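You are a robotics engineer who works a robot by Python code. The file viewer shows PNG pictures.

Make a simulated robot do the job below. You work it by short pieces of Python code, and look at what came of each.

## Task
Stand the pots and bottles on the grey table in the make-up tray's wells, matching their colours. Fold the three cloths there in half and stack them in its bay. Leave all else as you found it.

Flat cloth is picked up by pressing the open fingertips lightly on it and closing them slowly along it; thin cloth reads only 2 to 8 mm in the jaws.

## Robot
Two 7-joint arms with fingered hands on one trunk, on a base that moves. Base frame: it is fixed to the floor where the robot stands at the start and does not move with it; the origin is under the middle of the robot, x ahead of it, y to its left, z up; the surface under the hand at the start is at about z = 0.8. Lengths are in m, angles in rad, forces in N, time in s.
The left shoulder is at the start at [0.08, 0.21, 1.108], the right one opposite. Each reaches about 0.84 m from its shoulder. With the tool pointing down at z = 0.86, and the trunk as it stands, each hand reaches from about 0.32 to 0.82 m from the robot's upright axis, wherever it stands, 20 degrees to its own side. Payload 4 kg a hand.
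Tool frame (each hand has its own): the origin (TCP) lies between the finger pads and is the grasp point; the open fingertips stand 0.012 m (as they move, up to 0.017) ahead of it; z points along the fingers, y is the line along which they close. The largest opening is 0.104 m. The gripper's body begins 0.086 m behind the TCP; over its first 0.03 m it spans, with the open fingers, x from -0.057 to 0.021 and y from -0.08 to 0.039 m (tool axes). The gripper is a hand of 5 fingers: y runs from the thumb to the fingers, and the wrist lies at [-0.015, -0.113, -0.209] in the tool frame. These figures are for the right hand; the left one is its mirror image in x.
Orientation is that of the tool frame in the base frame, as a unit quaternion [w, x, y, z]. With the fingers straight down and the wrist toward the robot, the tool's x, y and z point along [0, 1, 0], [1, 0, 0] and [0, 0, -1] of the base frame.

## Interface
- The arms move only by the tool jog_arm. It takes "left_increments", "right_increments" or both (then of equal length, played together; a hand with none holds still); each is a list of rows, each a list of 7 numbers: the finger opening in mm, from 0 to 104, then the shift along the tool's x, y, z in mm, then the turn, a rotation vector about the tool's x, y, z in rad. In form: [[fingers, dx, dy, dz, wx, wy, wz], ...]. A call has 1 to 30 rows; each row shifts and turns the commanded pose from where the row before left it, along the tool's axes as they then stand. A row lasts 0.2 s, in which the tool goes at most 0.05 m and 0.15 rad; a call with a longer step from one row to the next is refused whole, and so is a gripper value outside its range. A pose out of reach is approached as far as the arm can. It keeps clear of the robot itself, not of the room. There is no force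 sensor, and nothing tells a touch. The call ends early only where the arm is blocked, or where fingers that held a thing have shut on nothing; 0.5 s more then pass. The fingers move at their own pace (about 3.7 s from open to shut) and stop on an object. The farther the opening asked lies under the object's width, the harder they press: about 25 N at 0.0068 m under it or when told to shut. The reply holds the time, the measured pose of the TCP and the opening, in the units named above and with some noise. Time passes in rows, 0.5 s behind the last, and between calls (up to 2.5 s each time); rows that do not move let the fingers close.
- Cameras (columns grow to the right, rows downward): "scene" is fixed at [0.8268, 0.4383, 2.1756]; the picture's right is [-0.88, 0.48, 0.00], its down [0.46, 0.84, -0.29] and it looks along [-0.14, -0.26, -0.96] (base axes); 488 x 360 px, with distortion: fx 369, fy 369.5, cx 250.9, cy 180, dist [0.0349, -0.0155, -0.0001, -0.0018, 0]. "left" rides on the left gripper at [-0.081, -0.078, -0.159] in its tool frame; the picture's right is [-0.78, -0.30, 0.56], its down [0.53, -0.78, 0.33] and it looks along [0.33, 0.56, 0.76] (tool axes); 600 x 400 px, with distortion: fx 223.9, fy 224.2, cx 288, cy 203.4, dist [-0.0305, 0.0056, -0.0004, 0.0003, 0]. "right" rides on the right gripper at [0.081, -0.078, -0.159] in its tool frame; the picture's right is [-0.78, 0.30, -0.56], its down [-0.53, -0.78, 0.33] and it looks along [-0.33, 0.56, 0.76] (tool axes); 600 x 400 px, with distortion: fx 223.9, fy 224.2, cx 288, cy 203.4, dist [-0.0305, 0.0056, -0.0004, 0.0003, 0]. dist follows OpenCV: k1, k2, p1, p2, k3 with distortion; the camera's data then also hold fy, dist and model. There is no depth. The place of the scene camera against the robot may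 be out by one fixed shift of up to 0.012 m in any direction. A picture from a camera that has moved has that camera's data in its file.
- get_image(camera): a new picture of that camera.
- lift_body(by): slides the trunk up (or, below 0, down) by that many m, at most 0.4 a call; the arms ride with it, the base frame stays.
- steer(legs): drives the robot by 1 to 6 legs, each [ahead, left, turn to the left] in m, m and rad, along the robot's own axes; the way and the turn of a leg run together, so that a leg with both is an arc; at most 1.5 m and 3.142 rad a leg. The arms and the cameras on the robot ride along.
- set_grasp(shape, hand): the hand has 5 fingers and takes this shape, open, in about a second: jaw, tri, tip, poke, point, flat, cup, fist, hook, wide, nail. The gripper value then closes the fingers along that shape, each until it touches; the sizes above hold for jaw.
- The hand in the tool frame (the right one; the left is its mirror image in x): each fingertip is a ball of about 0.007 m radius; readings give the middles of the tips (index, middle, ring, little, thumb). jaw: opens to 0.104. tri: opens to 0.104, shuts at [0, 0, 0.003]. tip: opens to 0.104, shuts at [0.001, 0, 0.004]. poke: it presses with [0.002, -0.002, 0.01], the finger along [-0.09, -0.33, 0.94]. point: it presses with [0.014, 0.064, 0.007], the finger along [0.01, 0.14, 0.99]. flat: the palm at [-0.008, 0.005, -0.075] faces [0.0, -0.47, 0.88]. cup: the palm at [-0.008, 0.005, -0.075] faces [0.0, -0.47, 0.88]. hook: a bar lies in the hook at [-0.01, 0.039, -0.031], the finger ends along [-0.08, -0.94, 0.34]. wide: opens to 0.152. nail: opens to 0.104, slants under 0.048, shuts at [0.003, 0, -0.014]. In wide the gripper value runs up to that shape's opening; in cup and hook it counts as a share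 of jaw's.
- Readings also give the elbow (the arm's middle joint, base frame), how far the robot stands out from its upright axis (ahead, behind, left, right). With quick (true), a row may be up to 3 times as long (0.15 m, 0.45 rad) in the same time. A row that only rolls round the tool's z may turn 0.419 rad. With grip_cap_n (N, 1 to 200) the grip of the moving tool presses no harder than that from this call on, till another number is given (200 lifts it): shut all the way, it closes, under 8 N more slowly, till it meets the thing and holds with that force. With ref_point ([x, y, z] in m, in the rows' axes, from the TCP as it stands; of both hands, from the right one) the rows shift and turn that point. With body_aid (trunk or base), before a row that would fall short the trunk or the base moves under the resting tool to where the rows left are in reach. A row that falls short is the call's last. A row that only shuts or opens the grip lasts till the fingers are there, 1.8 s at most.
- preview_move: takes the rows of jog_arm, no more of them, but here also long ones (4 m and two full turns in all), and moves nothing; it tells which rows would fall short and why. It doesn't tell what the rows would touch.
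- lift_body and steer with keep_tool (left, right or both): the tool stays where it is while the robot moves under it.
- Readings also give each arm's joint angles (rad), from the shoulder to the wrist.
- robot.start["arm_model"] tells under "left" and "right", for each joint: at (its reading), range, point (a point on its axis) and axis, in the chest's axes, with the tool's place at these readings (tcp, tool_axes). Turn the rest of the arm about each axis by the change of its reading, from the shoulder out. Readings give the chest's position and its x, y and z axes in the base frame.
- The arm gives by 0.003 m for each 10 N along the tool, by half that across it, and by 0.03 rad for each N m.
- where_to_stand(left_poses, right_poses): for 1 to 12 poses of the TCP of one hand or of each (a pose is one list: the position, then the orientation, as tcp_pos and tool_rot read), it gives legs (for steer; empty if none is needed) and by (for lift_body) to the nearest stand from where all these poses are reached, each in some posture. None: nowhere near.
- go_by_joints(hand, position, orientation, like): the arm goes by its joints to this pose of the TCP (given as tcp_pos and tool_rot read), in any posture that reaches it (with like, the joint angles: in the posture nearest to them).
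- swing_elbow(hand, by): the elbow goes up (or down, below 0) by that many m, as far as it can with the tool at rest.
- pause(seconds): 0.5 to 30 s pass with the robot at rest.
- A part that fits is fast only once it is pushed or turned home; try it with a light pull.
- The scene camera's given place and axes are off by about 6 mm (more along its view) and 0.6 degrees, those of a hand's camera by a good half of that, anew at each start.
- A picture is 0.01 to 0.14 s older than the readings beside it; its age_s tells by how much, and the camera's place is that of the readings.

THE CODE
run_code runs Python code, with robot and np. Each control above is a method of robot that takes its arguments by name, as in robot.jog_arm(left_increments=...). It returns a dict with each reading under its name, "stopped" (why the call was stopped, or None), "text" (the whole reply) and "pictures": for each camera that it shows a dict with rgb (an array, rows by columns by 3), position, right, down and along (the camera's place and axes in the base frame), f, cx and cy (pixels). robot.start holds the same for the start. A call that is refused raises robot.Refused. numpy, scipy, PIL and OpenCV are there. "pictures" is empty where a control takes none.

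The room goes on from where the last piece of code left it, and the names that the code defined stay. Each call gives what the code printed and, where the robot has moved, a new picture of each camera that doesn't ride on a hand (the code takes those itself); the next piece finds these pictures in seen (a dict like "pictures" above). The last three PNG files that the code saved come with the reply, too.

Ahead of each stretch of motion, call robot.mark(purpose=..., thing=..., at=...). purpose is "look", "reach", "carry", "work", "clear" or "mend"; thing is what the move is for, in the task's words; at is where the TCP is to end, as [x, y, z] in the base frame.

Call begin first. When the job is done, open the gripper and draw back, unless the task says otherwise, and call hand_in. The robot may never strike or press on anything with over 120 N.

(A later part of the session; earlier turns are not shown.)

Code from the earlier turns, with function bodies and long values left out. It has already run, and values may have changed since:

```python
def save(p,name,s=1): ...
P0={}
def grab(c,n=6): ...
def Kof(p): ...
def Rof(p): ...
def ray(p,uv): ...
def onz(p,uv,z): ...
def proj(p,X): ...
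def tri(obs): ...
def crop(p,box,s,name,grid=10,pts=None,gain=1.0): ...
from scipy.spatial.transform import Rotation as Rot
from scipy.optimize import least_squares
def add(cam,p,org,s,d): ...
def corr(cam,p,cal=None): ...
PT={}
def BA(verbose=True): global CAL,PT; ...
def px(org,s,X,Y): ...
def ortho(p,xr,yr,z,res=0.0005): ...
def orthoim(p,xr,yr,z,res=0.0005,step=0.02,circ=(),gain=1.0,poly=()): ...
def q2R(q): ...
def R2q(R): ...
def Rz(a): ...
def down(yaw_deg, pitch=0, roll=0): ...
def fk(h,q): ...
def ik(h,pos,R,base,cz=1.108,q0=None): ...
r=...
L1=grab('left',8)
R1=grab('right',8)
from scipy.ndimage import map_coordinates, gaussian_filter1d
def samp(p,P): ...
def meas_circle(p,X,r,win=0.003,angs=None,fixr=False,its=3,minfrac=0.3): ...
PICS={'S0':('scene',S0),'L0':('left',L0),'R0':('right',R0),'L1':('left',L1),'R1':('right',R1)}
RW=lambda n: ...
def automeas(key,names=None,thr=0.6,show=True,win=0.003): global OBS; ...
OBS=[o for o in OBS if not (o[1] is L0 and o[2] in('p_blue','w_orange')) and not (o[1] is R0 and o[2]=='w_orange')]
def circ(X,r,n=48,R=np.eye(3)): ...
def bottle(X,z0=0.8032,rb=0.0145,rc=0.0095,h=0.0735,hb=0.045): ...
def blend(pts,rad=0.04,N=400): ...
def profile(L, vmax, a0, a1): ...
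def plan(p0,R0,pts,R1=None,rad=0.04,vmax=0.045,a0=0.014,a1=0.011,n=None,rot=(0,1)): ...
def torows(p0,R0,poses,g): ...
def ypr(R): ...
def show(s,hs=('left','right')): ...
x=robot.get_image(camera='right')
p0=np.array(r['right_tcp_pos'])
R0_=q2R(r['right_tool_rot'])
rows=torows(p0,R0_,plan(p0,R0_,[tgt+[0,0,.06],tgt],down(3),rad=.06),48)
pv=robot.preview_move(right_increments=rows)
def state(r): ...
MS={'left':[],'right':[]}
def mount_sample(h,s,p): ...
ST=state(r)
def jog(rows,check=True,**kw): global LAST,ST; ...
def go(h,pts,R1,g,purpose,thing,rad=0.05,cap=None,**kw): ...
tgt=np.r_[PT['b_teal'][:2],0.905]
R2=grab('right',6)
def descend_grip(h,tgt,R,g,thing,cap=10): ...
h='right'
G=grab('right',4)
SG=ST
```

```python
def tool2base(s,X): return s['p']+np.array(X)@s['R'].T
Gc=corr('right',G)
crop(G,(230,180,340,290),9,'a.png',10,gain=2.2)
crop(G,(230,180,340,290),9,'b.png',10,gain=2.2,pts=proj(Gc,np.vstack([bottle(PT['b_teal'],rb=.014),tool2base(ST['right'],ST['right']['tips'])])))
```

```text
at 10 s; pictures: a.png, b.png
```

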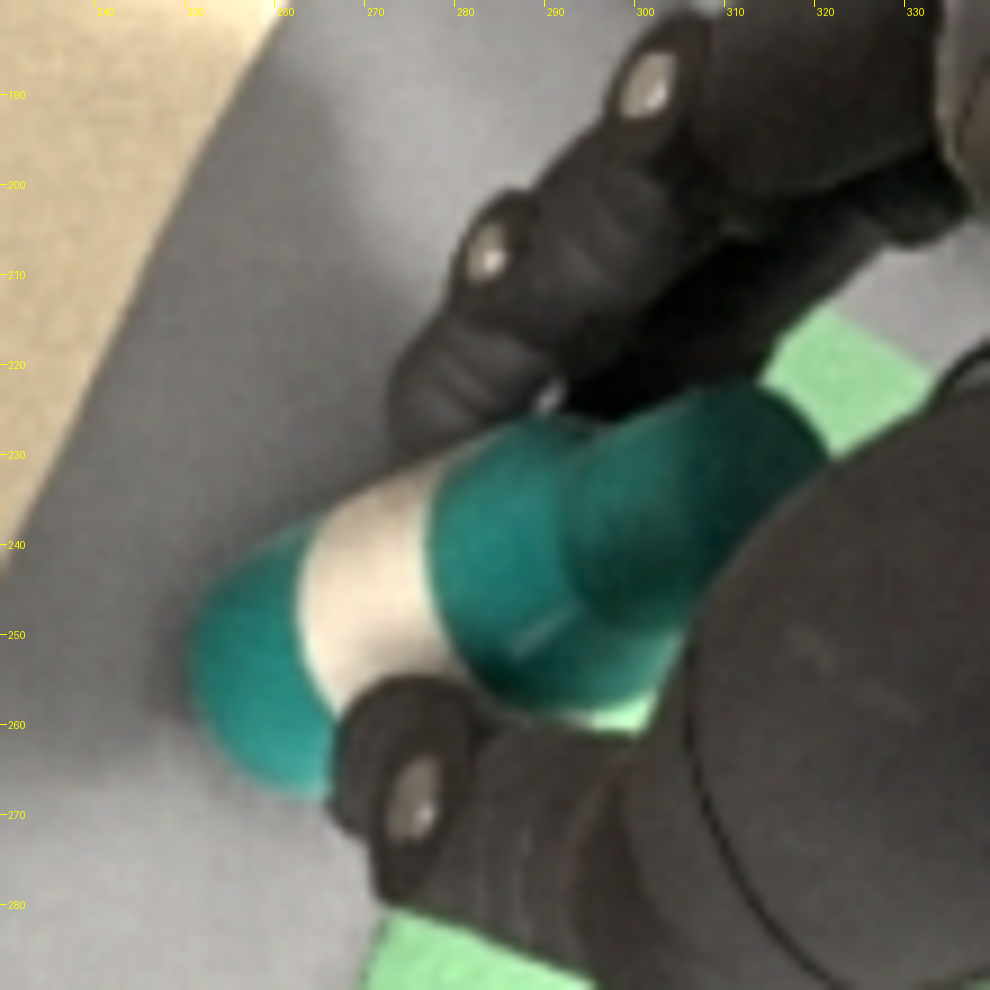

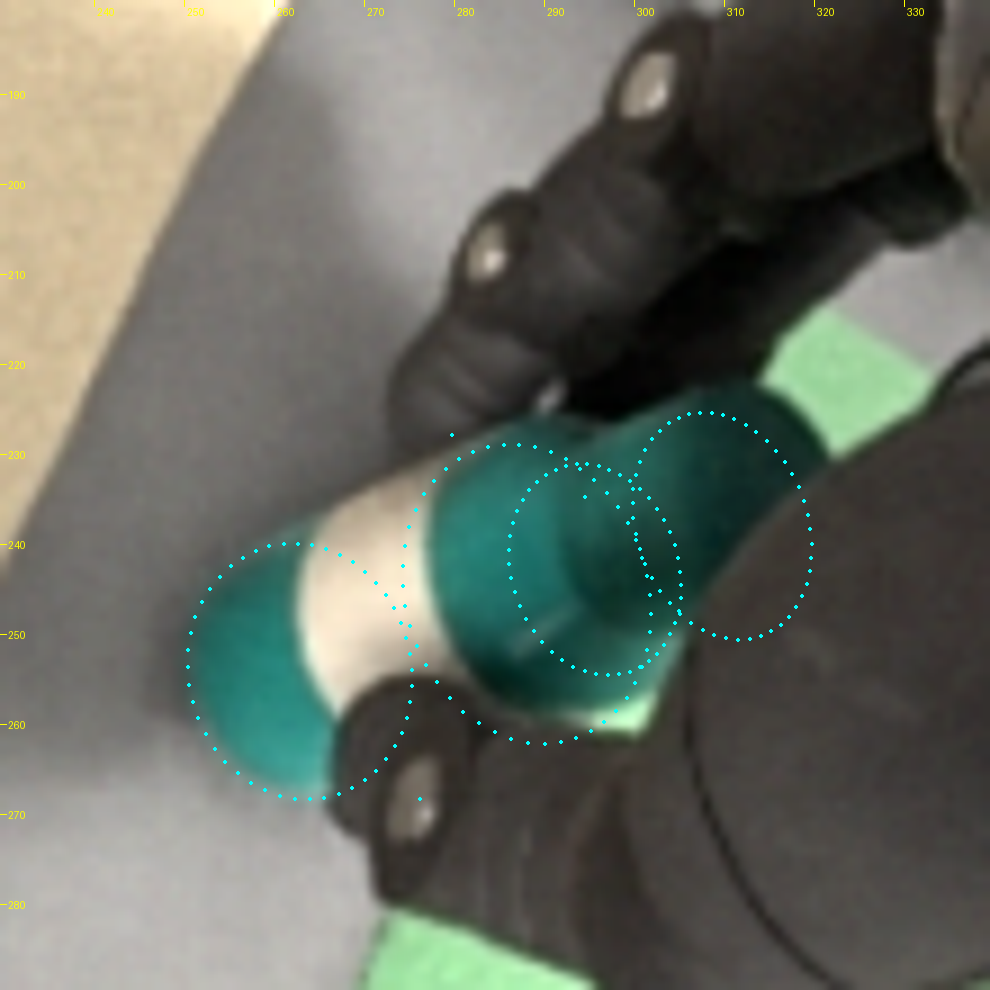

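```python
h='right'
W=PT['w_teal']; p=ST[h]['p']
go(h,[np.r_[p[:2],0.91],np.r_[W[:2],0.91],np.r_[W[:2],0.876]],down(3),0,'carry','teal bottle',rad=.045)
show(ST,[h])
R3=grab('right',8); mount_sample(h,ST,R3); PICS['R3']=('right',R3)
automeas('R3',[n for n in PT if n[0]=='w'])
save(R3,'a.png',2)
crop(R3,(220,190,340,300),9,'b.png',10,gain=1.8)
```

```text
right p [ 0.8099 -0.1219  0.8751] ypr [ 2.92 -0.32  0.01] w 19.2 el [0.507, -0.375, 1.052] q [ 0.8   1.39 -1.48  1.64  0.94 -1.22  0.83] 
   tips [[9.0, 14.1, 4.0], [-9.1, 16.8, 3.8], [-24.8, -4.0, -65.1], [-37.4, -5.6, -71.2], [-0.8, -20.1, 3.5]]
t 12.3 base [0.2387 0.0595 0.002 ]
R3 w_black [-0.1 -0.7] r 27.3 1.0 
R3 w_blue [-0.1 -0.4] r 27.5 0.29 REJ
R3 w_brown [-0.2 -0.6] r 22.2 0.6 REJ
R3 w_green [-0.1 -0.6] r 27.2 1.0 
R3 w_orange [-0.  -0.8] r 27.3 1.0 
R3 w_purple [-0.1 -0.6] r 27.4 1.0 
R3 w_red [ 0.1 -0.4] r 27.2 1.0 
R3 w_teal [-0.3 -0.6] r 22.3 0.62 
R3 w_white [-0.2 -0.8] r 27.5 1.0 
R3 w_yellow [-0.  -0.7] r 27.6 1.0
at 12 s; pictures: scene, a.png, b.png
```

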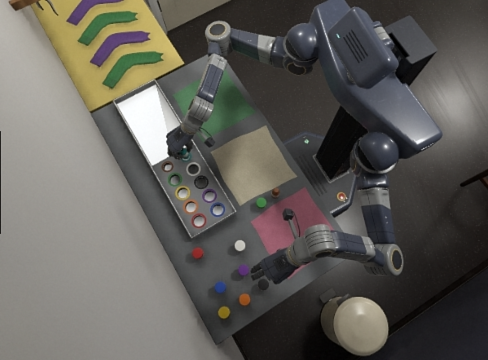

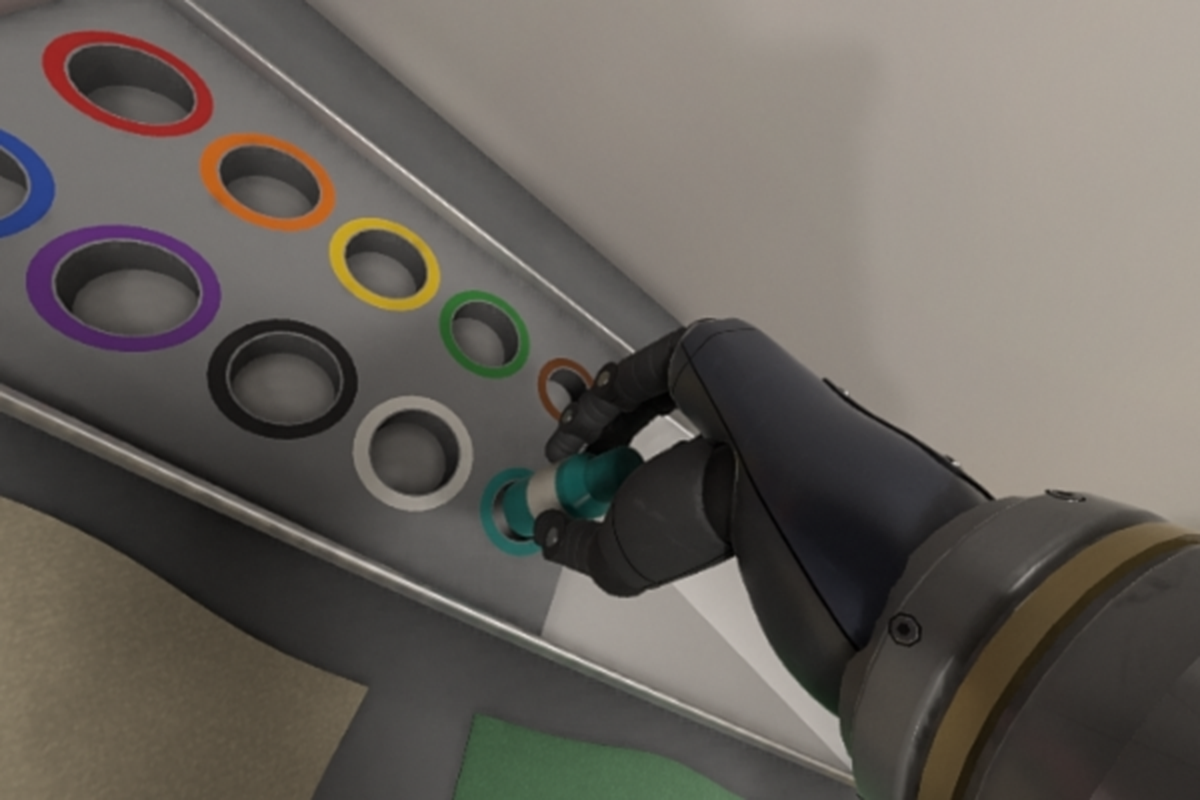

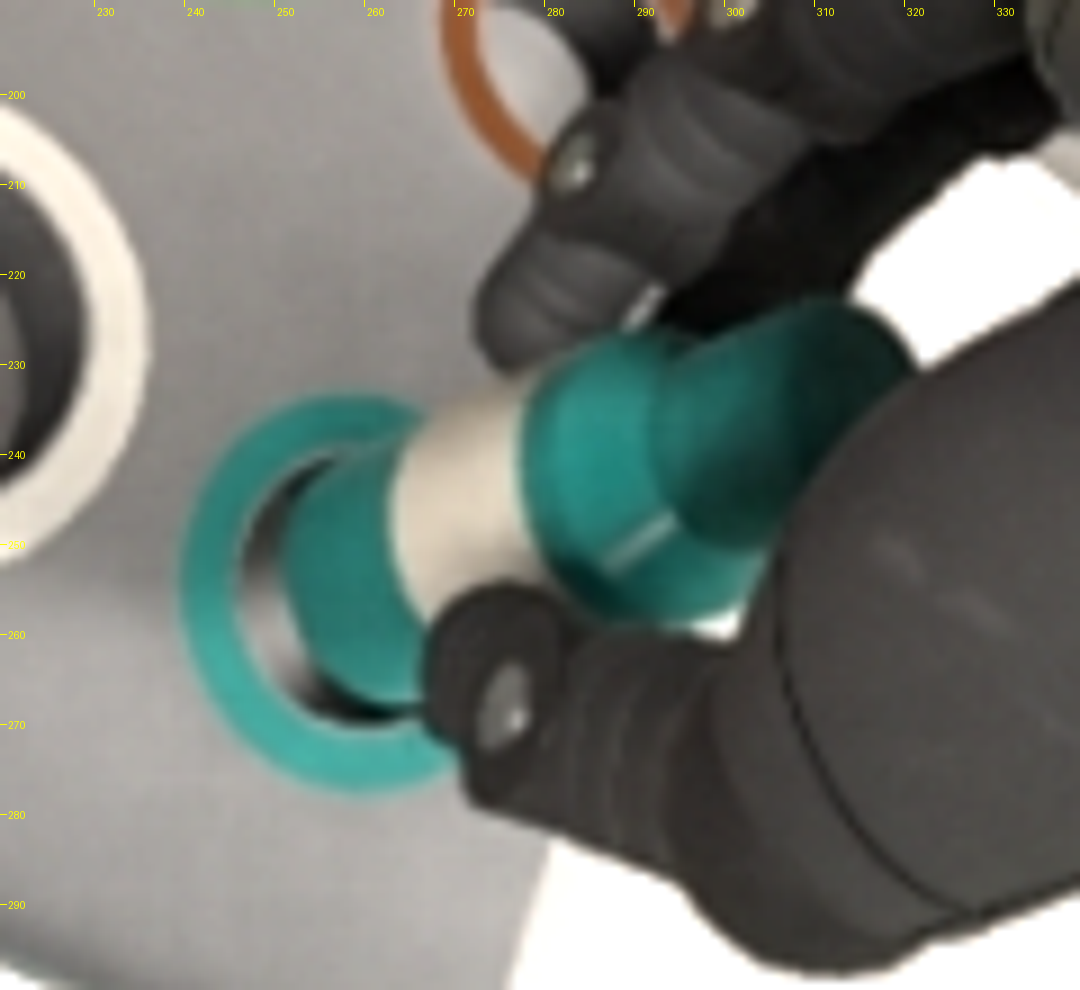

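```python
def arc_edges(p,C,ax,r,a0,a1,win=0.0025,step=5):
    d=p['position']-C; e1=d-ax*(d@ax); e1/=np.linalg.norm(e1); e2=np.cross(ax,e1)
    th=np.radians(np.arange(a0,a1+1,step)); U=np.cos(th)[:,None]*e1+np.sin(th)[:,None]*e2
    rr=r+np.linspace(-win,win,41)
    v,ok=samp(p,C+U[:,None]*rr[None,:,None])
    g=np.linalg.norm(gaussian_filter1d(v,2,axis=1,order=1,mode='nearest'),axis=-1)
    k=g.argmax(1); good=ok.all(1)&(k>2)&(k<38)
    E=(C+U*rr[k][:,None])[good]; D=E-p['position']
    return D/np.linalg.norm(D,axis=1)[:,None],E
def arc_res(p,D,C,ax,r):
    t=((C-p['position'])@ax)/(D@ax); X=p['position']+D*t[:,None]
    return np.linalg.norm(X-C,axis=1)-r
def calib_arc(p,B,hh,r,a0,a1):
    ax=np.array([0,0,1.])
    for it in range(3):
        D,E=arc_edges(p,B+ax*hh,ax,r,a0,a1)
        s=least_squares(lambda x:arc_res(p,D,B+ax*x[0],ax,x[1]),[hh,r],loss='cauchy',f_scale=.0003,x_scale=.001); hh,r=s.x
    return hh,r,np.median(abs(s.fun)),E
def fit_pose(p,B,feats,tilt0=(0,0),its=4,tsig=0.05,freez=0.0003):
    x=np.array([B[0],B[1],B[2],*tilt0])
    axf=lambda x:np.array([x[3],x[4],1])/np.linalg.norm([x[3],x[4],1])
    for it in range(its):
        ax=axf(x); ED=[arc_edges(p,x[:3]+ax*f[0],ax,f[1],f[2],f[3],win=0.0035 if it==0 else .002) for f in feats]
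        def res(x):
            ax=axf(x)
            return np.concatenate([arc_res(p,D,x[:3]+ax*f[0],ax,f[1]) for (D,E),f in zip(ED,feats) if len(D)]+[(x[3:]-tilt0)/tsig*.0002,[(x[2]-B[2])/freez*.0003]])
        s=least_squares(res,x,loss='cauchy',f_scale=.0003,x_scale=[.001]*3+[.02]*2); x=s.x
    return x[:3],axf(x),np.median(abs(s.fun)),np.vstack([E for D,E in ED])
R2c=corr('right',R2)
m=meas_circle(R2c,PT['b_teal'],.0095,win=.002); print(m, PT['b_teal'])
OBS.append(('right',R2,'b_teal',proj(R2c,m[0])[0]))
zs=BA(False); ZD,ZP,ZT=zs[:3]
print({n:PT[n].round(4).tolist() for n in['b_teal','w_teal','w_brown','b_brown']})
R2c=corr('right',R2);B=np.r_[PT['b_teal'][:2],ZT]
EE=[];FB=[]
for f in[(0,.014,-80,80),(.018,.014,-80,80),(.042,.014,-80,80),(.0728,.0095,0,355)]:
    hh,rr,e,E=calib_arc(R2c,B,*f); print(f,round(hh*1000,2),round(rr*1000,2),round(e*1000,2)); EE.append(E); FB.append((hh,rr))
crop(R2,(215,225,290,285),14,'a.png',10,gain=1.8,pts=proj(R2c,np.vstack(EE)))
```

```text
(array([ 0.63818474, -0.14428245,  0.87560671]), np.float64(0.009271785141936877), np.float64(0.9583333333333334), np.float64(0.00018894200034113608)) [ 0.63713713 -0.14293514  0.87560671]
zs [0.8275 0.8415 0.8034 0.8363] [0.0021 0.0022 0.0022 0.0023] cost 20.017599552424763
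scene [-0.0044 -0.0025  0.0011  0.0068 -0.0016  0.0078]
left [-0.0002 -0.0003  0.001  -0.0043  0.0011 -0.0023]
right [-0.0003  0.0003 -0.0012  0.0008 -0.003   0.0073]
{'b_teal': [0.6374, -0.1436, 0.8764], 'w_teal': [0.8098, -0.1227, 0.8274], 'w_brown': [0.8899, -0.1185, 0.8274], 'b_brown': [0.578, 0.1722, 0.8778]}
(0, 0.014, -80, 80) -5.36 12.82 0.23
(0.018, 0.014, -80, 80) 21.3 14.41 0.09
(0.042, 0.014, -80, 80) 42.91 13.83 0.12
(0.0728, 0.0095, 0, 355) 74.17 9.19 0.13
at 12 s; pictures: a.png
```

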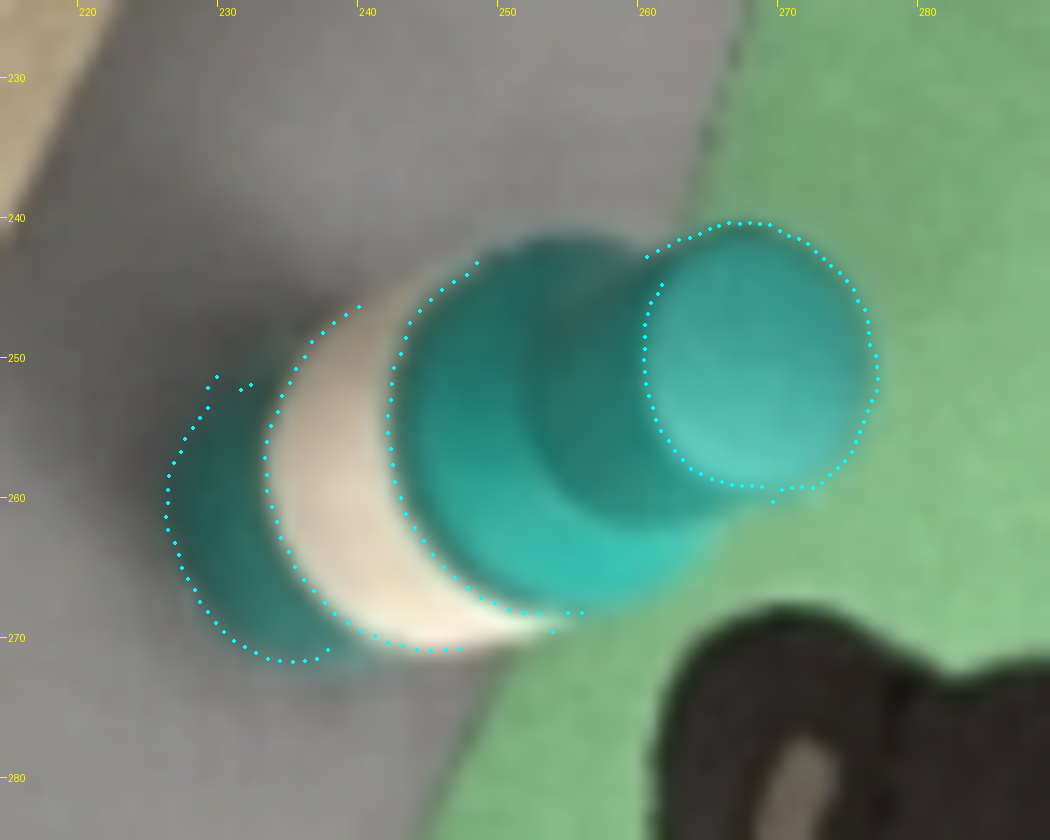

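```python
h='right'
R3c=corr('right',R3)
zb=ZT+ST[h]['p'][2]-SG[h]['p'][2]
feats=[(0,.014,-75,60),(.0213,.0144,-75,25),(.0429,.01385,-75,25),(.0742,.0092,-170,-80)]
for fz in(0.0003,0.003):
    B,ax,e,E=fit_pose(R3c,np.r_[ST[h]['p'][:2],zb],feats,freez=fz); print(B.round(4),np.degrees(ax[:2]).round(2),e)
B,ax,e,E=fit_pose(R3c,np.r_[ST[h]['p'][:2],zb],feats)
print('bottom only',fit_pose(R3c,np.r_[ST[h]['p'][:2],zb],feats[:1],tsig=.001)[0])
def well_in(pc,n):
    # offset of the neighbouring rings as seen in this picture, weighted by nearness
    d=[];w=[]
    for k in PT:
        if k[0]!='w': continue
        m=meas_circle(pc,PT[k],RW(k)+.0002*(RW(k)>.025)-.0003*(RW(k)<.025),win=.0025,fixr=True)
        if m is None or m[2]<0.45: continue
        d.append(m[0]-PT[k]); w.append(m[2]**2/(0.05**2+np.sum((PT[k]-PT[n])**2)))
    return PT[n]+np.average(d,0,w),np.round(np.array(d)[:,:2]*1000,1).tolist()
Wn,d=well_in(R3c,'w_teal'); print(Wn,d)
print('bore',meas_circle(R3c,Wn,.015,win=.0015,angs=np.arange(70,200,4),fixr=True))
crop(R3,(230,205,330,285),11,'a.png',10,gain=1.8,pts=proj(R3c,np.vstack([E,circ(Wn,.0222)])))
```

```text
[ 0.8102 -0.1235  0.8328] [ 5.27 -2.29] 0.00019025364198762412
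[ 0.8102 -0.1235  0.8327] [ 5.32 -2.32] 0.00018589975250194856
bottom only [ 0.80989443 -0.12227902  0.8356582 ]
[ 0.80960274 -0.12287552  0.82737973] [[-0.2, -0.3], [-0.3, -0.1], [-0.3, -0.2], [-0.2, -0.3], [-0.1, -0.3], [-0.1, -0.3], [-0.3, -0.1], [-0.2, -0.2], [-0.2, -0.2]]
bore (array([ 0.80904011, -0.12244503,  0.82737973]), np.float64(0.014999341781168341), np.float64(0.7878787878787878), np.float64(0.00023021773349949856))
at 12 s; pictures: a.png
```

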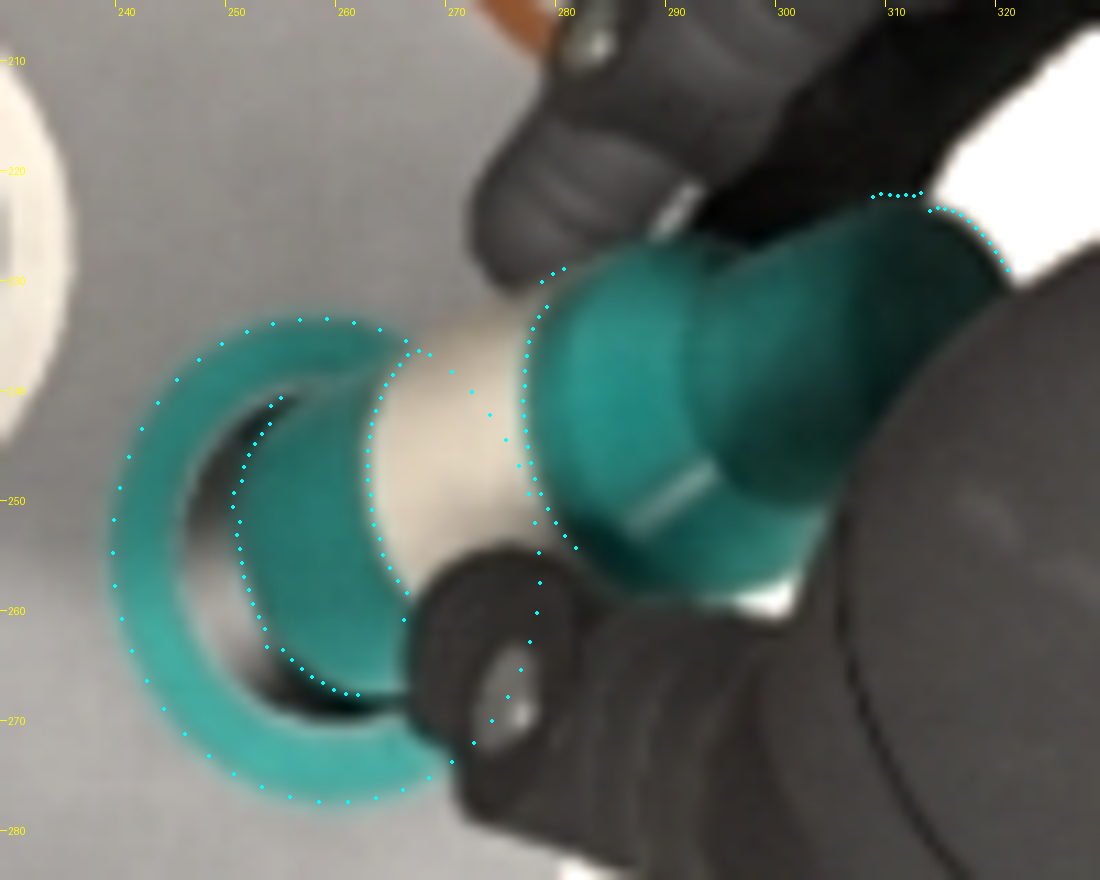

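```python
def fit_pose(p,B,feats,tilt0=(0,0),its=4,tsig=0.05,win0=.0035):
    x=np.array([B[0],B[1],*tilt0]); z=B[2]
    axf=lambda x:np.array([x[2],x[3],1])/np.linalg.norm([x[2],x[3],1])
    for it in range(its):
        ax=axf(x); ED=[arc_edges(p,np.r_[x[:2],z]+ax*f[0],ax,f[1],f[2],f[3],win=win0 if it==0 else .002) for f in feats]
        def res(x):
            ax=axf(x)
            r=np.concatenate([arc_res(p,D,np.r_[x[:2],z]+ax*f[0],ax,f[1]) for (D,E),f in zip(ED,feats) if len(D)])/.0003
            return np.r_[np.sign(r)*np.sqrt(np.log1p(r*r)),(x[2:]-tilt0)/tsig]
        s=least_squares(res,x,x_scale=[.001]*2+[.02]*2); x=s.x
    ax=axf(x); B=np.r_[x[:2],z]
    return B,ax,[round(float(np.median(arc_res(p,D,B+ax*f[0],ax,f[1])))*1000,2) for (D,E),f in zip(ED,feats) if len(D)],np.vstack([E for D,E in ED])
for dz in(-.002,0,.001):
  for fs in(feats,feats[1:],feats[:3]):
    B,ax,e,E=fit_pose(R3c,np.r_[ST[h]['p'][:2],zb+dz],fs); print(dz,len(fs),B.round(4),np.degrees(ax[:2]).round(2),e,'at grip height (tool):',((B+ax*.036-ST[h]['p'])@ST[h]['R']*1000).round(1))
```

```text
-0.002 4 [ 0.81   -0.1232  0.8336] [ 4.9 -2.3] [0.15, -0.26, 0.06, -0.05] at grip height (tool): [-2.9  3.   5.6]
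-0.002 3 [ 0.8105 -0.124   0.8336] [ 4.35 -1.15] [0.03, -0.02, -0.02] at grip height (tool): [-2.9  3.3  5.6]
-0.002 3 [ 0.81   -0.123   0.8336] [ 4.85 -2.6 ] [0.13, -0.31, 0.13] at grip height (tool): [-2.9  3.   5.6]
0 4 [ 0.8094 -0.1224  0.8356] [ 4.11 -2.37] [0.15, -0.29, 0.0, -0.16] at grip height (tool): [-2.1  2.   3.6]
0 3 [ 0.8103 -0.1233  0.8356] [ 3.22 -0.83] [0.07, -0.2, -0.1] at grip height (tool): [-2.1  2.4  3.5]
0 3 [ 0.8093 -0.1223  0.8356] [ 4.49 -2.41] [0.1, -0.31, 0.11] at grip height (tool): [-2.   2.2  3.6]
0.001 4 [ 0.8091 -0.122   0.8366] [ 3.7  -2.45] [0.12, -0.3, -0.02, -0.17] at grip height (tool): [-1.7  1.5  2.6]
0.001 3 [ 0.8102 -0.1232  0.8366] [ 2.66 -0.35] [0.09, -0.32, -0.11] at grip height (tool): [-1.6  1.9  2.5]
0.001 3 [ 0.809  -0.122   0.8366] [ 4.3  -2.24] [0.13, -0.29, 0.2] at grip height (tool): [-1.6  1.8  2.6]
at 12 s; pictures: none, as the robot has not moved
```

```python
for n in['w_purple','w_black','w_orange','w_red','w_yellow']:
    C=PT[n]; up=np.array([0,0,1.])
    D,E=arc_edges(R3c,C,up,.0203,130,230,win=.0015); rb=np.median(arc_res(R3c,D,C,up,0))
    D,E=arc_edges(R3c,C-[0,0,.019],up,.0203,140,220,win=.004)
    s=least_squares(lambda x:arc_res(R3c,D,C-[0,0,x[0]],up,rb+.0003),[.019],loss='cauchy',f_scale=.0003,x_scale=.001)
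    print(n,round(rb*1000,2),s.x.round(4))
```

```text
w_purple 19.7 [0.0201]
w_black 21.27 [0.0238]
w_orange 19.7 [0.0203]
w_red 19.62 [0.0202]
w_yellow 20.15 [0.0206]
at 12 s; pictures: none, as the robot has not moved
```

```python
ZF=ZD-0.020
def insert_poses(s,B,ax,W,depths,first=0.004):
    v=np.cross(ax,[0,0,1.]); dR=Rot.from_rotvec(v/max(np.linalg.norm(v),1e-9)*np.arcsin(np.linalg.norm(v)))
    poses=[]
    top=np.r_[W[:2],min(B[2],ZD+first)]
    for u in(.6,1):
        Ru=Rot.from_rotvec(dR.as_rotvec()*u).as_matrix(); Bu=np.r_[B[:2]+(top-B)[:2]*min(1,u*1.3),B[2]+(top[2]-B[2])*u]
        poses.append((Bu+Ru@(s['p']-B),Ru@s['R']))
    for d in depths: poses.append((np.r_[W[:2],ZD-d]+Ru@(s['p']-B),Ru@s['R']))
    return poses
h='right'; s=ST[h]
B=np.array([0.8096,-0.1226,zb]); ax=np.r_[np.radians([3.3,-1.7]),1]; ax/=np.linalg.norm(ax)
poses=insert_poses(s,B,ax,Wn,[-0.001,0.003,0.008])
robot.mark(purpose='carry',thing='teal bottle',at=list(map(float,poses[-1][0]-[0,0,.012])))
jog({h:torows(s['p'],s['R'],poses,0)})
print(poses[-1][0].round(4),ypr(poses[-1][1]).round(2)); show(ST,[h])
R4=grab('right',4)
crop(R4,(230,205,330,285),11,'a.png',10,gain=1.8)
```

```text
[ 0.8076 -0.121   0.8589] [ 2.96  2.88 -1.86]
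right p [ 0.8073 -0.1211  0.8586] ypr [ 2.88  2.96 -1.62] w 19.2 el [0.501, -0.377, 1.039] q [ 0.82  1.34 -1.53  1.69  0.8  -1.18  0.89] 
   tips [[9.0, 14.1, 4.0], [-9.1, 16.8, 3.8], [-24.8, -4.0, -65.1], [-37.4, -5.6, -71.2], [-0.8, -20.1, 3.5]]
t 13.6 base [0.2387 0.0595 0.002 ]
at 14 s; pictures: scene, a.png
```

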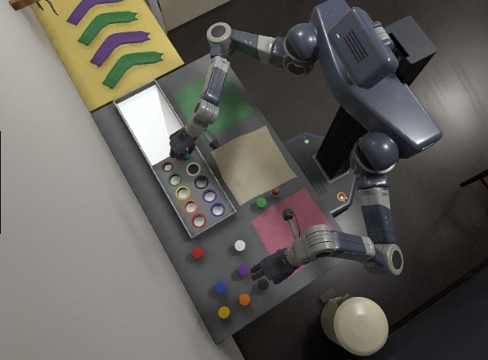

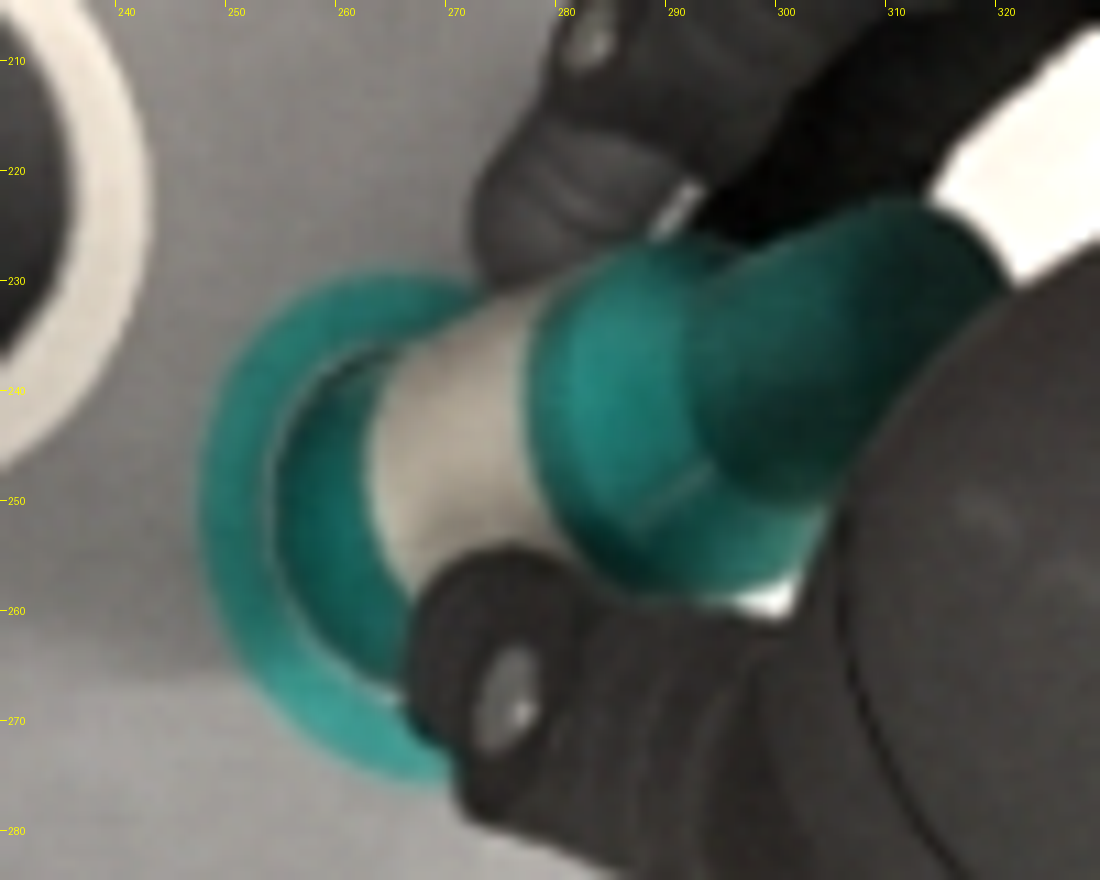

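```python
def seat_release(h,dz,g,thing):
    s=ST[h]; tgt=s['p']-[0,0,dz]
    robot.mark(purpose='carry',thing=thing,at=list(map(float,tgt)))
    poses=[(s['p']-[0,0,dz*u],s['R']) for u in(.45,.8,1)]
    return jog({h:torows(s['p'],s['R'],poses,0)+[[g,0,0,0,0,0,0]]})
h='right'
seat_release(h,0.0115,46,'teal bottle'); show(ST,[h])
A=grab('right',3); crop(A,(230,205,330,285),11,'a.png',10,gain=1.8)
OFF={'right':np.array([-0.0015,0.0015,0]),'left':np.zeros(3)}
Rg=down(45); X=PT['b_brown']; tgt=np.r_[(X-Rg@OFF[h])[:2],0.905]; p=ST[h]['p']
go(h,[np.r_[p[:2],0.945],np.r_[tgt[:2],0.945],tgt],Rg,46,'reach','brown bottle',rad=.04,rot=(.12,.95))
show(ST,[h])
R5=grab('right',6); PICS['R5']=('right',R5); R5c=corr('right',R5)
automeas('R5',['p_green','p_white','p_purple','p_black','p_red','p_blue','w_blue','w_red','w_purple','w_orange'])
m=meas_circle(R5c,PT['b_brown'],.0092,win=.003); print(m,PT['b_brown'])
crop(R5,(200,150,380,330),6,'b.png',10,gain=1.5,pts=proj(R5c,bottle(PT['b_brown'],rb=.014)))
```

```text
right p [ 0.8081 -0.1214  0.8476] ypr [ 2.88  2.96 -1.62] w 46.2 el [0.5, -0.376, 1.032] q [ 0.82  1.32 -1.55  1.68  0.78 -1.17  0.9 ] 
   tips [[8.3, 29.9, 3.7], [-9.0, 29.6, 4.2], [-25.0, -7.6, -56.1], [-36.3, -8.9, -61.6], [-0.2, -30.7, 3.2]]
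t 15.9 base [0.2387 0.0595 0.002 ]
right p [0.5743 0.1735 0.9034] ypr [44.97 -0.17 -0.19] w 46.2 el [0.613, -0.196, 1.085] q [ 0.09  1.51 -1.5   1.98  0.96 -1.38  1.13] 
   tips [[8.3, 29.9, 3.7], [-9.0, 29.6, 4.2], [-25.0, -7.6, -56.1], [-36.5, -7.1, -60.5], [-0.2, -30.7, 3.2]]
t 19.1 base [0.2387 0.0595 0.002 ]
R5 p_green [-0.7  0.7] r 18.9 0.81 
R5 p_white [-0.2  1.1] r 19.5 0.71 
R5 p_purple [0.2 1.4] r 19.6 0.47 REJ
R5 p_black [-0.   0.9] r 19.8 0.61 
R5 p_red [-1.9 -0.4] r 20.4 0.33 REJ
R5 p_blue [0.3 1.1] r 19.7 0.56 REJ
R5 w_blue [-1.5  0.8] r 27.4 0.36 REJ
R5 w_red [ 3. -1.] r 26.8 0.31 REJ
R5 w_purple [ 0.3 -1.8] r 29.3 0.35 REJ
R5 w_orange [ 0.1 -3.1] r 27.0 0.36 REJ
(array([0.57710767, 0.17249182, 0.87776823]), np.float64(0.00925179695396962), np.float64(0.7777777777777778), np.float64(0.00015834793623921255)) [0.57798979 0.17219006 0.87776823]
at 19 s; pictures: scene, a.png, b.png
```

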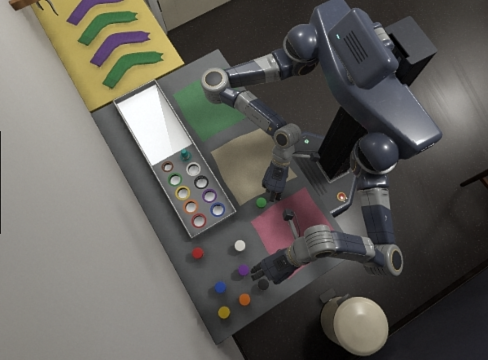

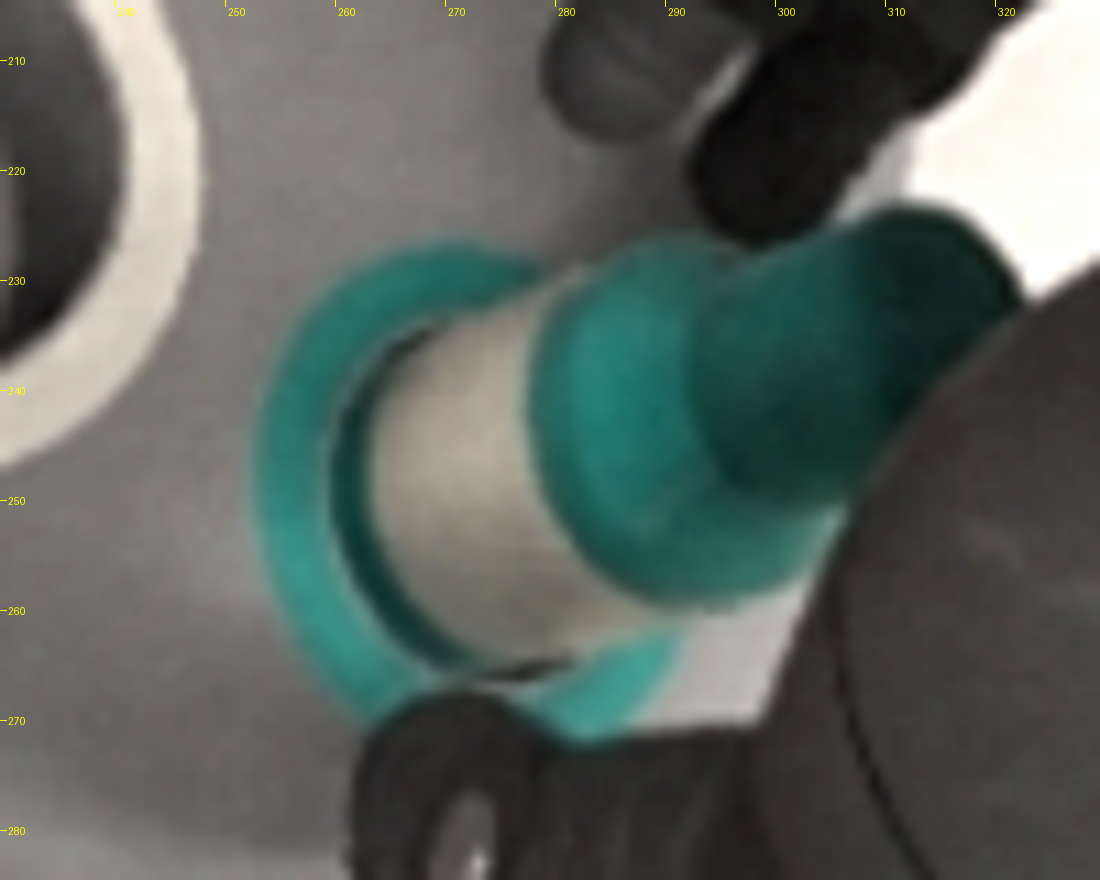

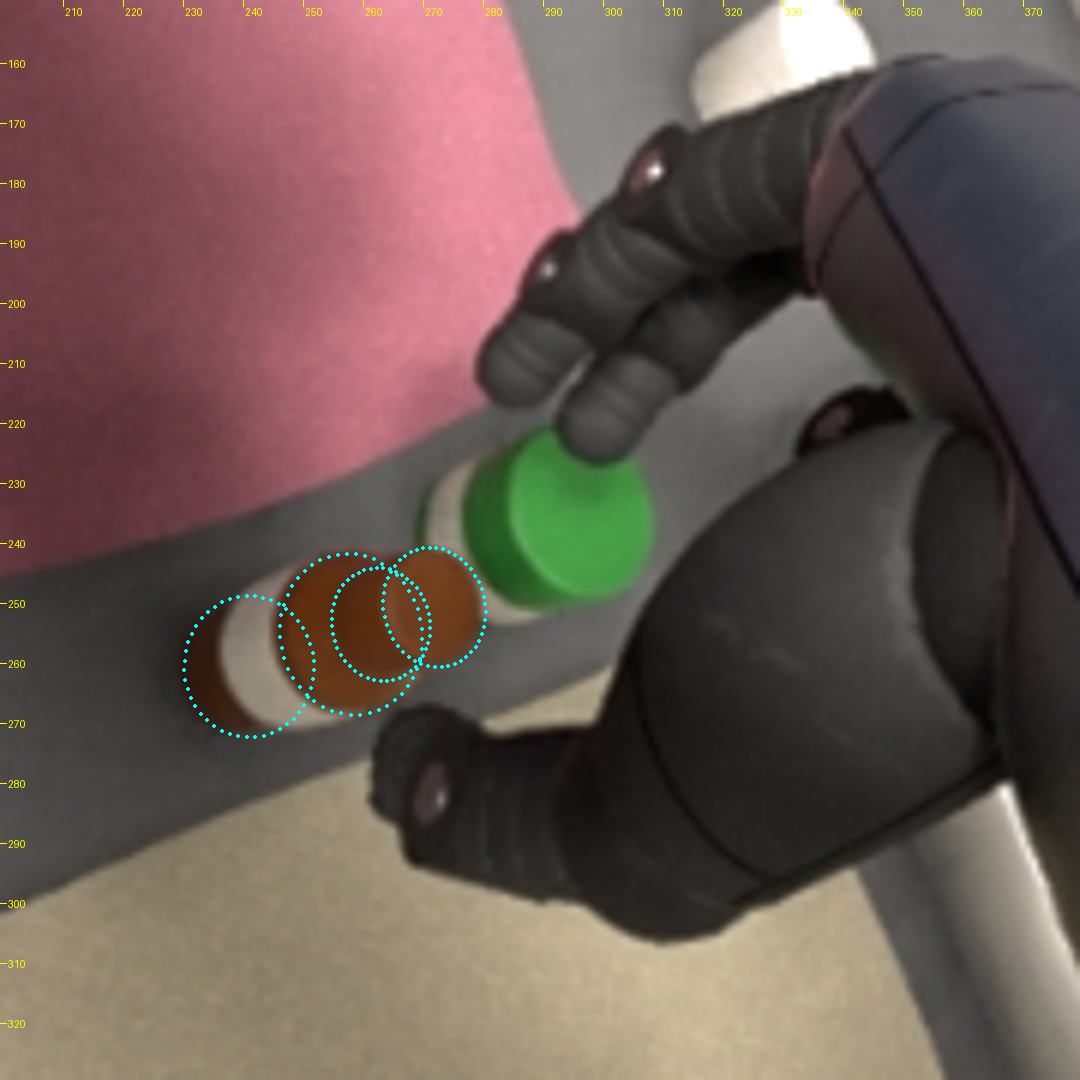

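```python
h='right'
OBS.append(('right',R5,'b_brown',proj(R5c,m[0])[0]))
X=m[0]; Rg=down(45)
descend_grip(h,np.r_[(X-Rg@OFF[h])[:2],0.843],Rg,46,'brown bottle'); show(ST,[h])
G=grab('right',4); SG=ST
assert 0.016<ST[h]['w']<0.03
W=PT['w_brown']; p=ST[h]['p']; Rw=down(15); t=W-Rw@OFF[h]
go(h,[np.r_[p[:2],0.93],np.r_[t[:2],0.93],np.r_[t[:2],0.876]],Rw,0,'carry','brown bottle',rad=.04,rot=(.1,.9))
show(ST,[h])
R6=grab('right',8); PICS['R6']=('right',R6); R6c=corr('right',R6)
zb=ZT+ST[h]['p'][2]-SG[h]['p'][2]
for fs in(feats[1:],feats[:3],feats):
    B,ax,e,E=fit_pose(R6c,np.r_[(ST[h]['p']+Rw@OFF[h])[:2],zb],fs); print(B.round(4),np.degrees(ax[:2]).round(2),e,((B+ax*.036-ST[h]['p'])@ST[h]['R']*1000).round(1))
Wn,d=well_in(R6c,'w_brown'); print(Wn,d)
crop(R6,(200,205,330,315),9,'a.png',10,gain=1.8,pts=proj(R6c,np.vstack([E,circ(Wn,.0222)])))
```

```text
right p [0.5762 0.1719 0.843 ] ypr [4.497e+01 1.100e-01 4.000e-02] w 21.3 el [0.607, -0.203, 1.053] q [ 0.11  1.38 -1.67  1.96  0.76 -1.26  1.17] 
   tips [[9.3, 15.4, 3.9], [-8.1, 17.2, 3.8], [-24.5, -7.1, -59.8], [-35.6, -7.8, -65.7], [-0.2, -19.9, 3.3]]
t 22.6 base [0.2387 0.0595 0.002 ]
right p [ 0.8884 -0.1173  0.8761] ypr [15.28  0.14 -0.18] w 19.4 el [0.541, -0.343, 1.056] q [ 0.64  1.41 -1.42  1.25  1.14 -1.04  0.37] 
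   tips [[7.9, 14.5, 4.8], [-8.7, 16.7, 4.5], [-24.6, -3.7, -67.1], [-36.8, -5.5, -71.8], [-0.2, -19.9, 3.3]]
t 26.0 base [0.2387 0.0595 0.002 ]
[ 0.8902 -0.1172  0.8365] [0.73 0.04] [0.1, -0.1, -0.1] [-0.5  2.2  3.6]
[ 0.8891 -0.1168  0.8365] [ 2.31 -0.53] [0.13, -0.19, 0.1] [-0.4  2.1  3.6]
[ 0.8892 -0.1167  0.8365] [ 1.97 -0.7 ] [0.19, -0.3, 0.01, -0.19] [-0.4  2.   3.6]
[ 0.88922004 -0.11840302  0.82741291] [[-0.5, -0.0], [-0.8, 0.2], [-0.6, 0.0], [-0.6, -0.0], [-0.3, -0.0], [-0.4, 0.1], [-0.6, 0.1], [-0.6, -0.0], [-0.6, 0.1]]
at 26 s; pictures: scene, a.png
```

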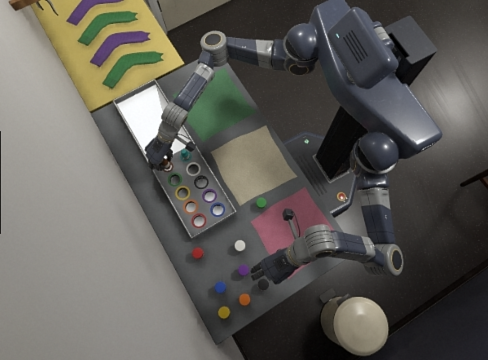

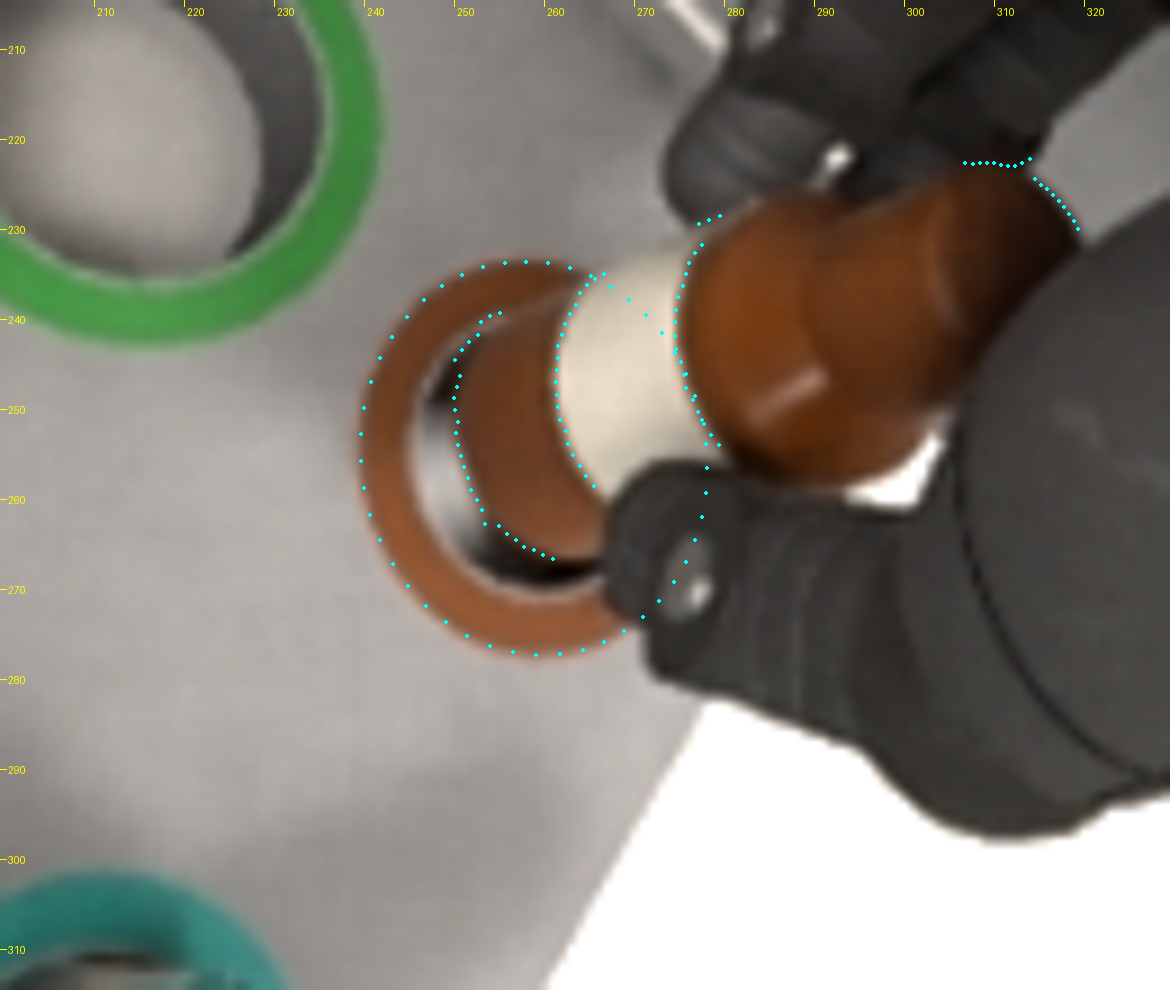

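```python
h='right'; s=ST[h]
B=np.array([0.8894,-0.1168,zb]); ax=np.r_[np.radians([1.2,-.3]),1]; ax/=np.linalg.norm(ax)
poses=insert_poses(s,B,ax,Wn,[-0.001,0.003,0.009,0.015,0.0195])
robot.mark(purpose='carry',thing='brown bottle',at=list(map(float,poses[-1][0])))
jog({h:torows(s['p'],s['R'],poses,0)})
print(poses[-1][0].round(4),ypr(poses[-1][1]).round(2)); show(ST,[h])
A=grab('right',4)
crop(A,(200,205,330,315),9,'a.png',10,gain=1.8)
```

```text
[ 0.8874 -0.1187  0.8475] [15.28  1.22 -0.79]
right p [ 0.8871 -0.1183  0.8484] ypr [15.28  1.08 -0.47] w 19.4 el [0.535, -0.344, 1.039] q [ 0.66  1.35 -1.45  1.26  1.08 -0.99  0.38] 
   tips [[7.9, 14.5, 4.8], [-8.7, 16.7, 4.5], [-24.6, -3.7, -67.1], [-36.8, -5.5, -71.8], [-0.2, -19.9, 3.3]]
t 28.5 base [0.2387 0.0595 0.002 ]
at 29 s; pictures: scene, a.png
```

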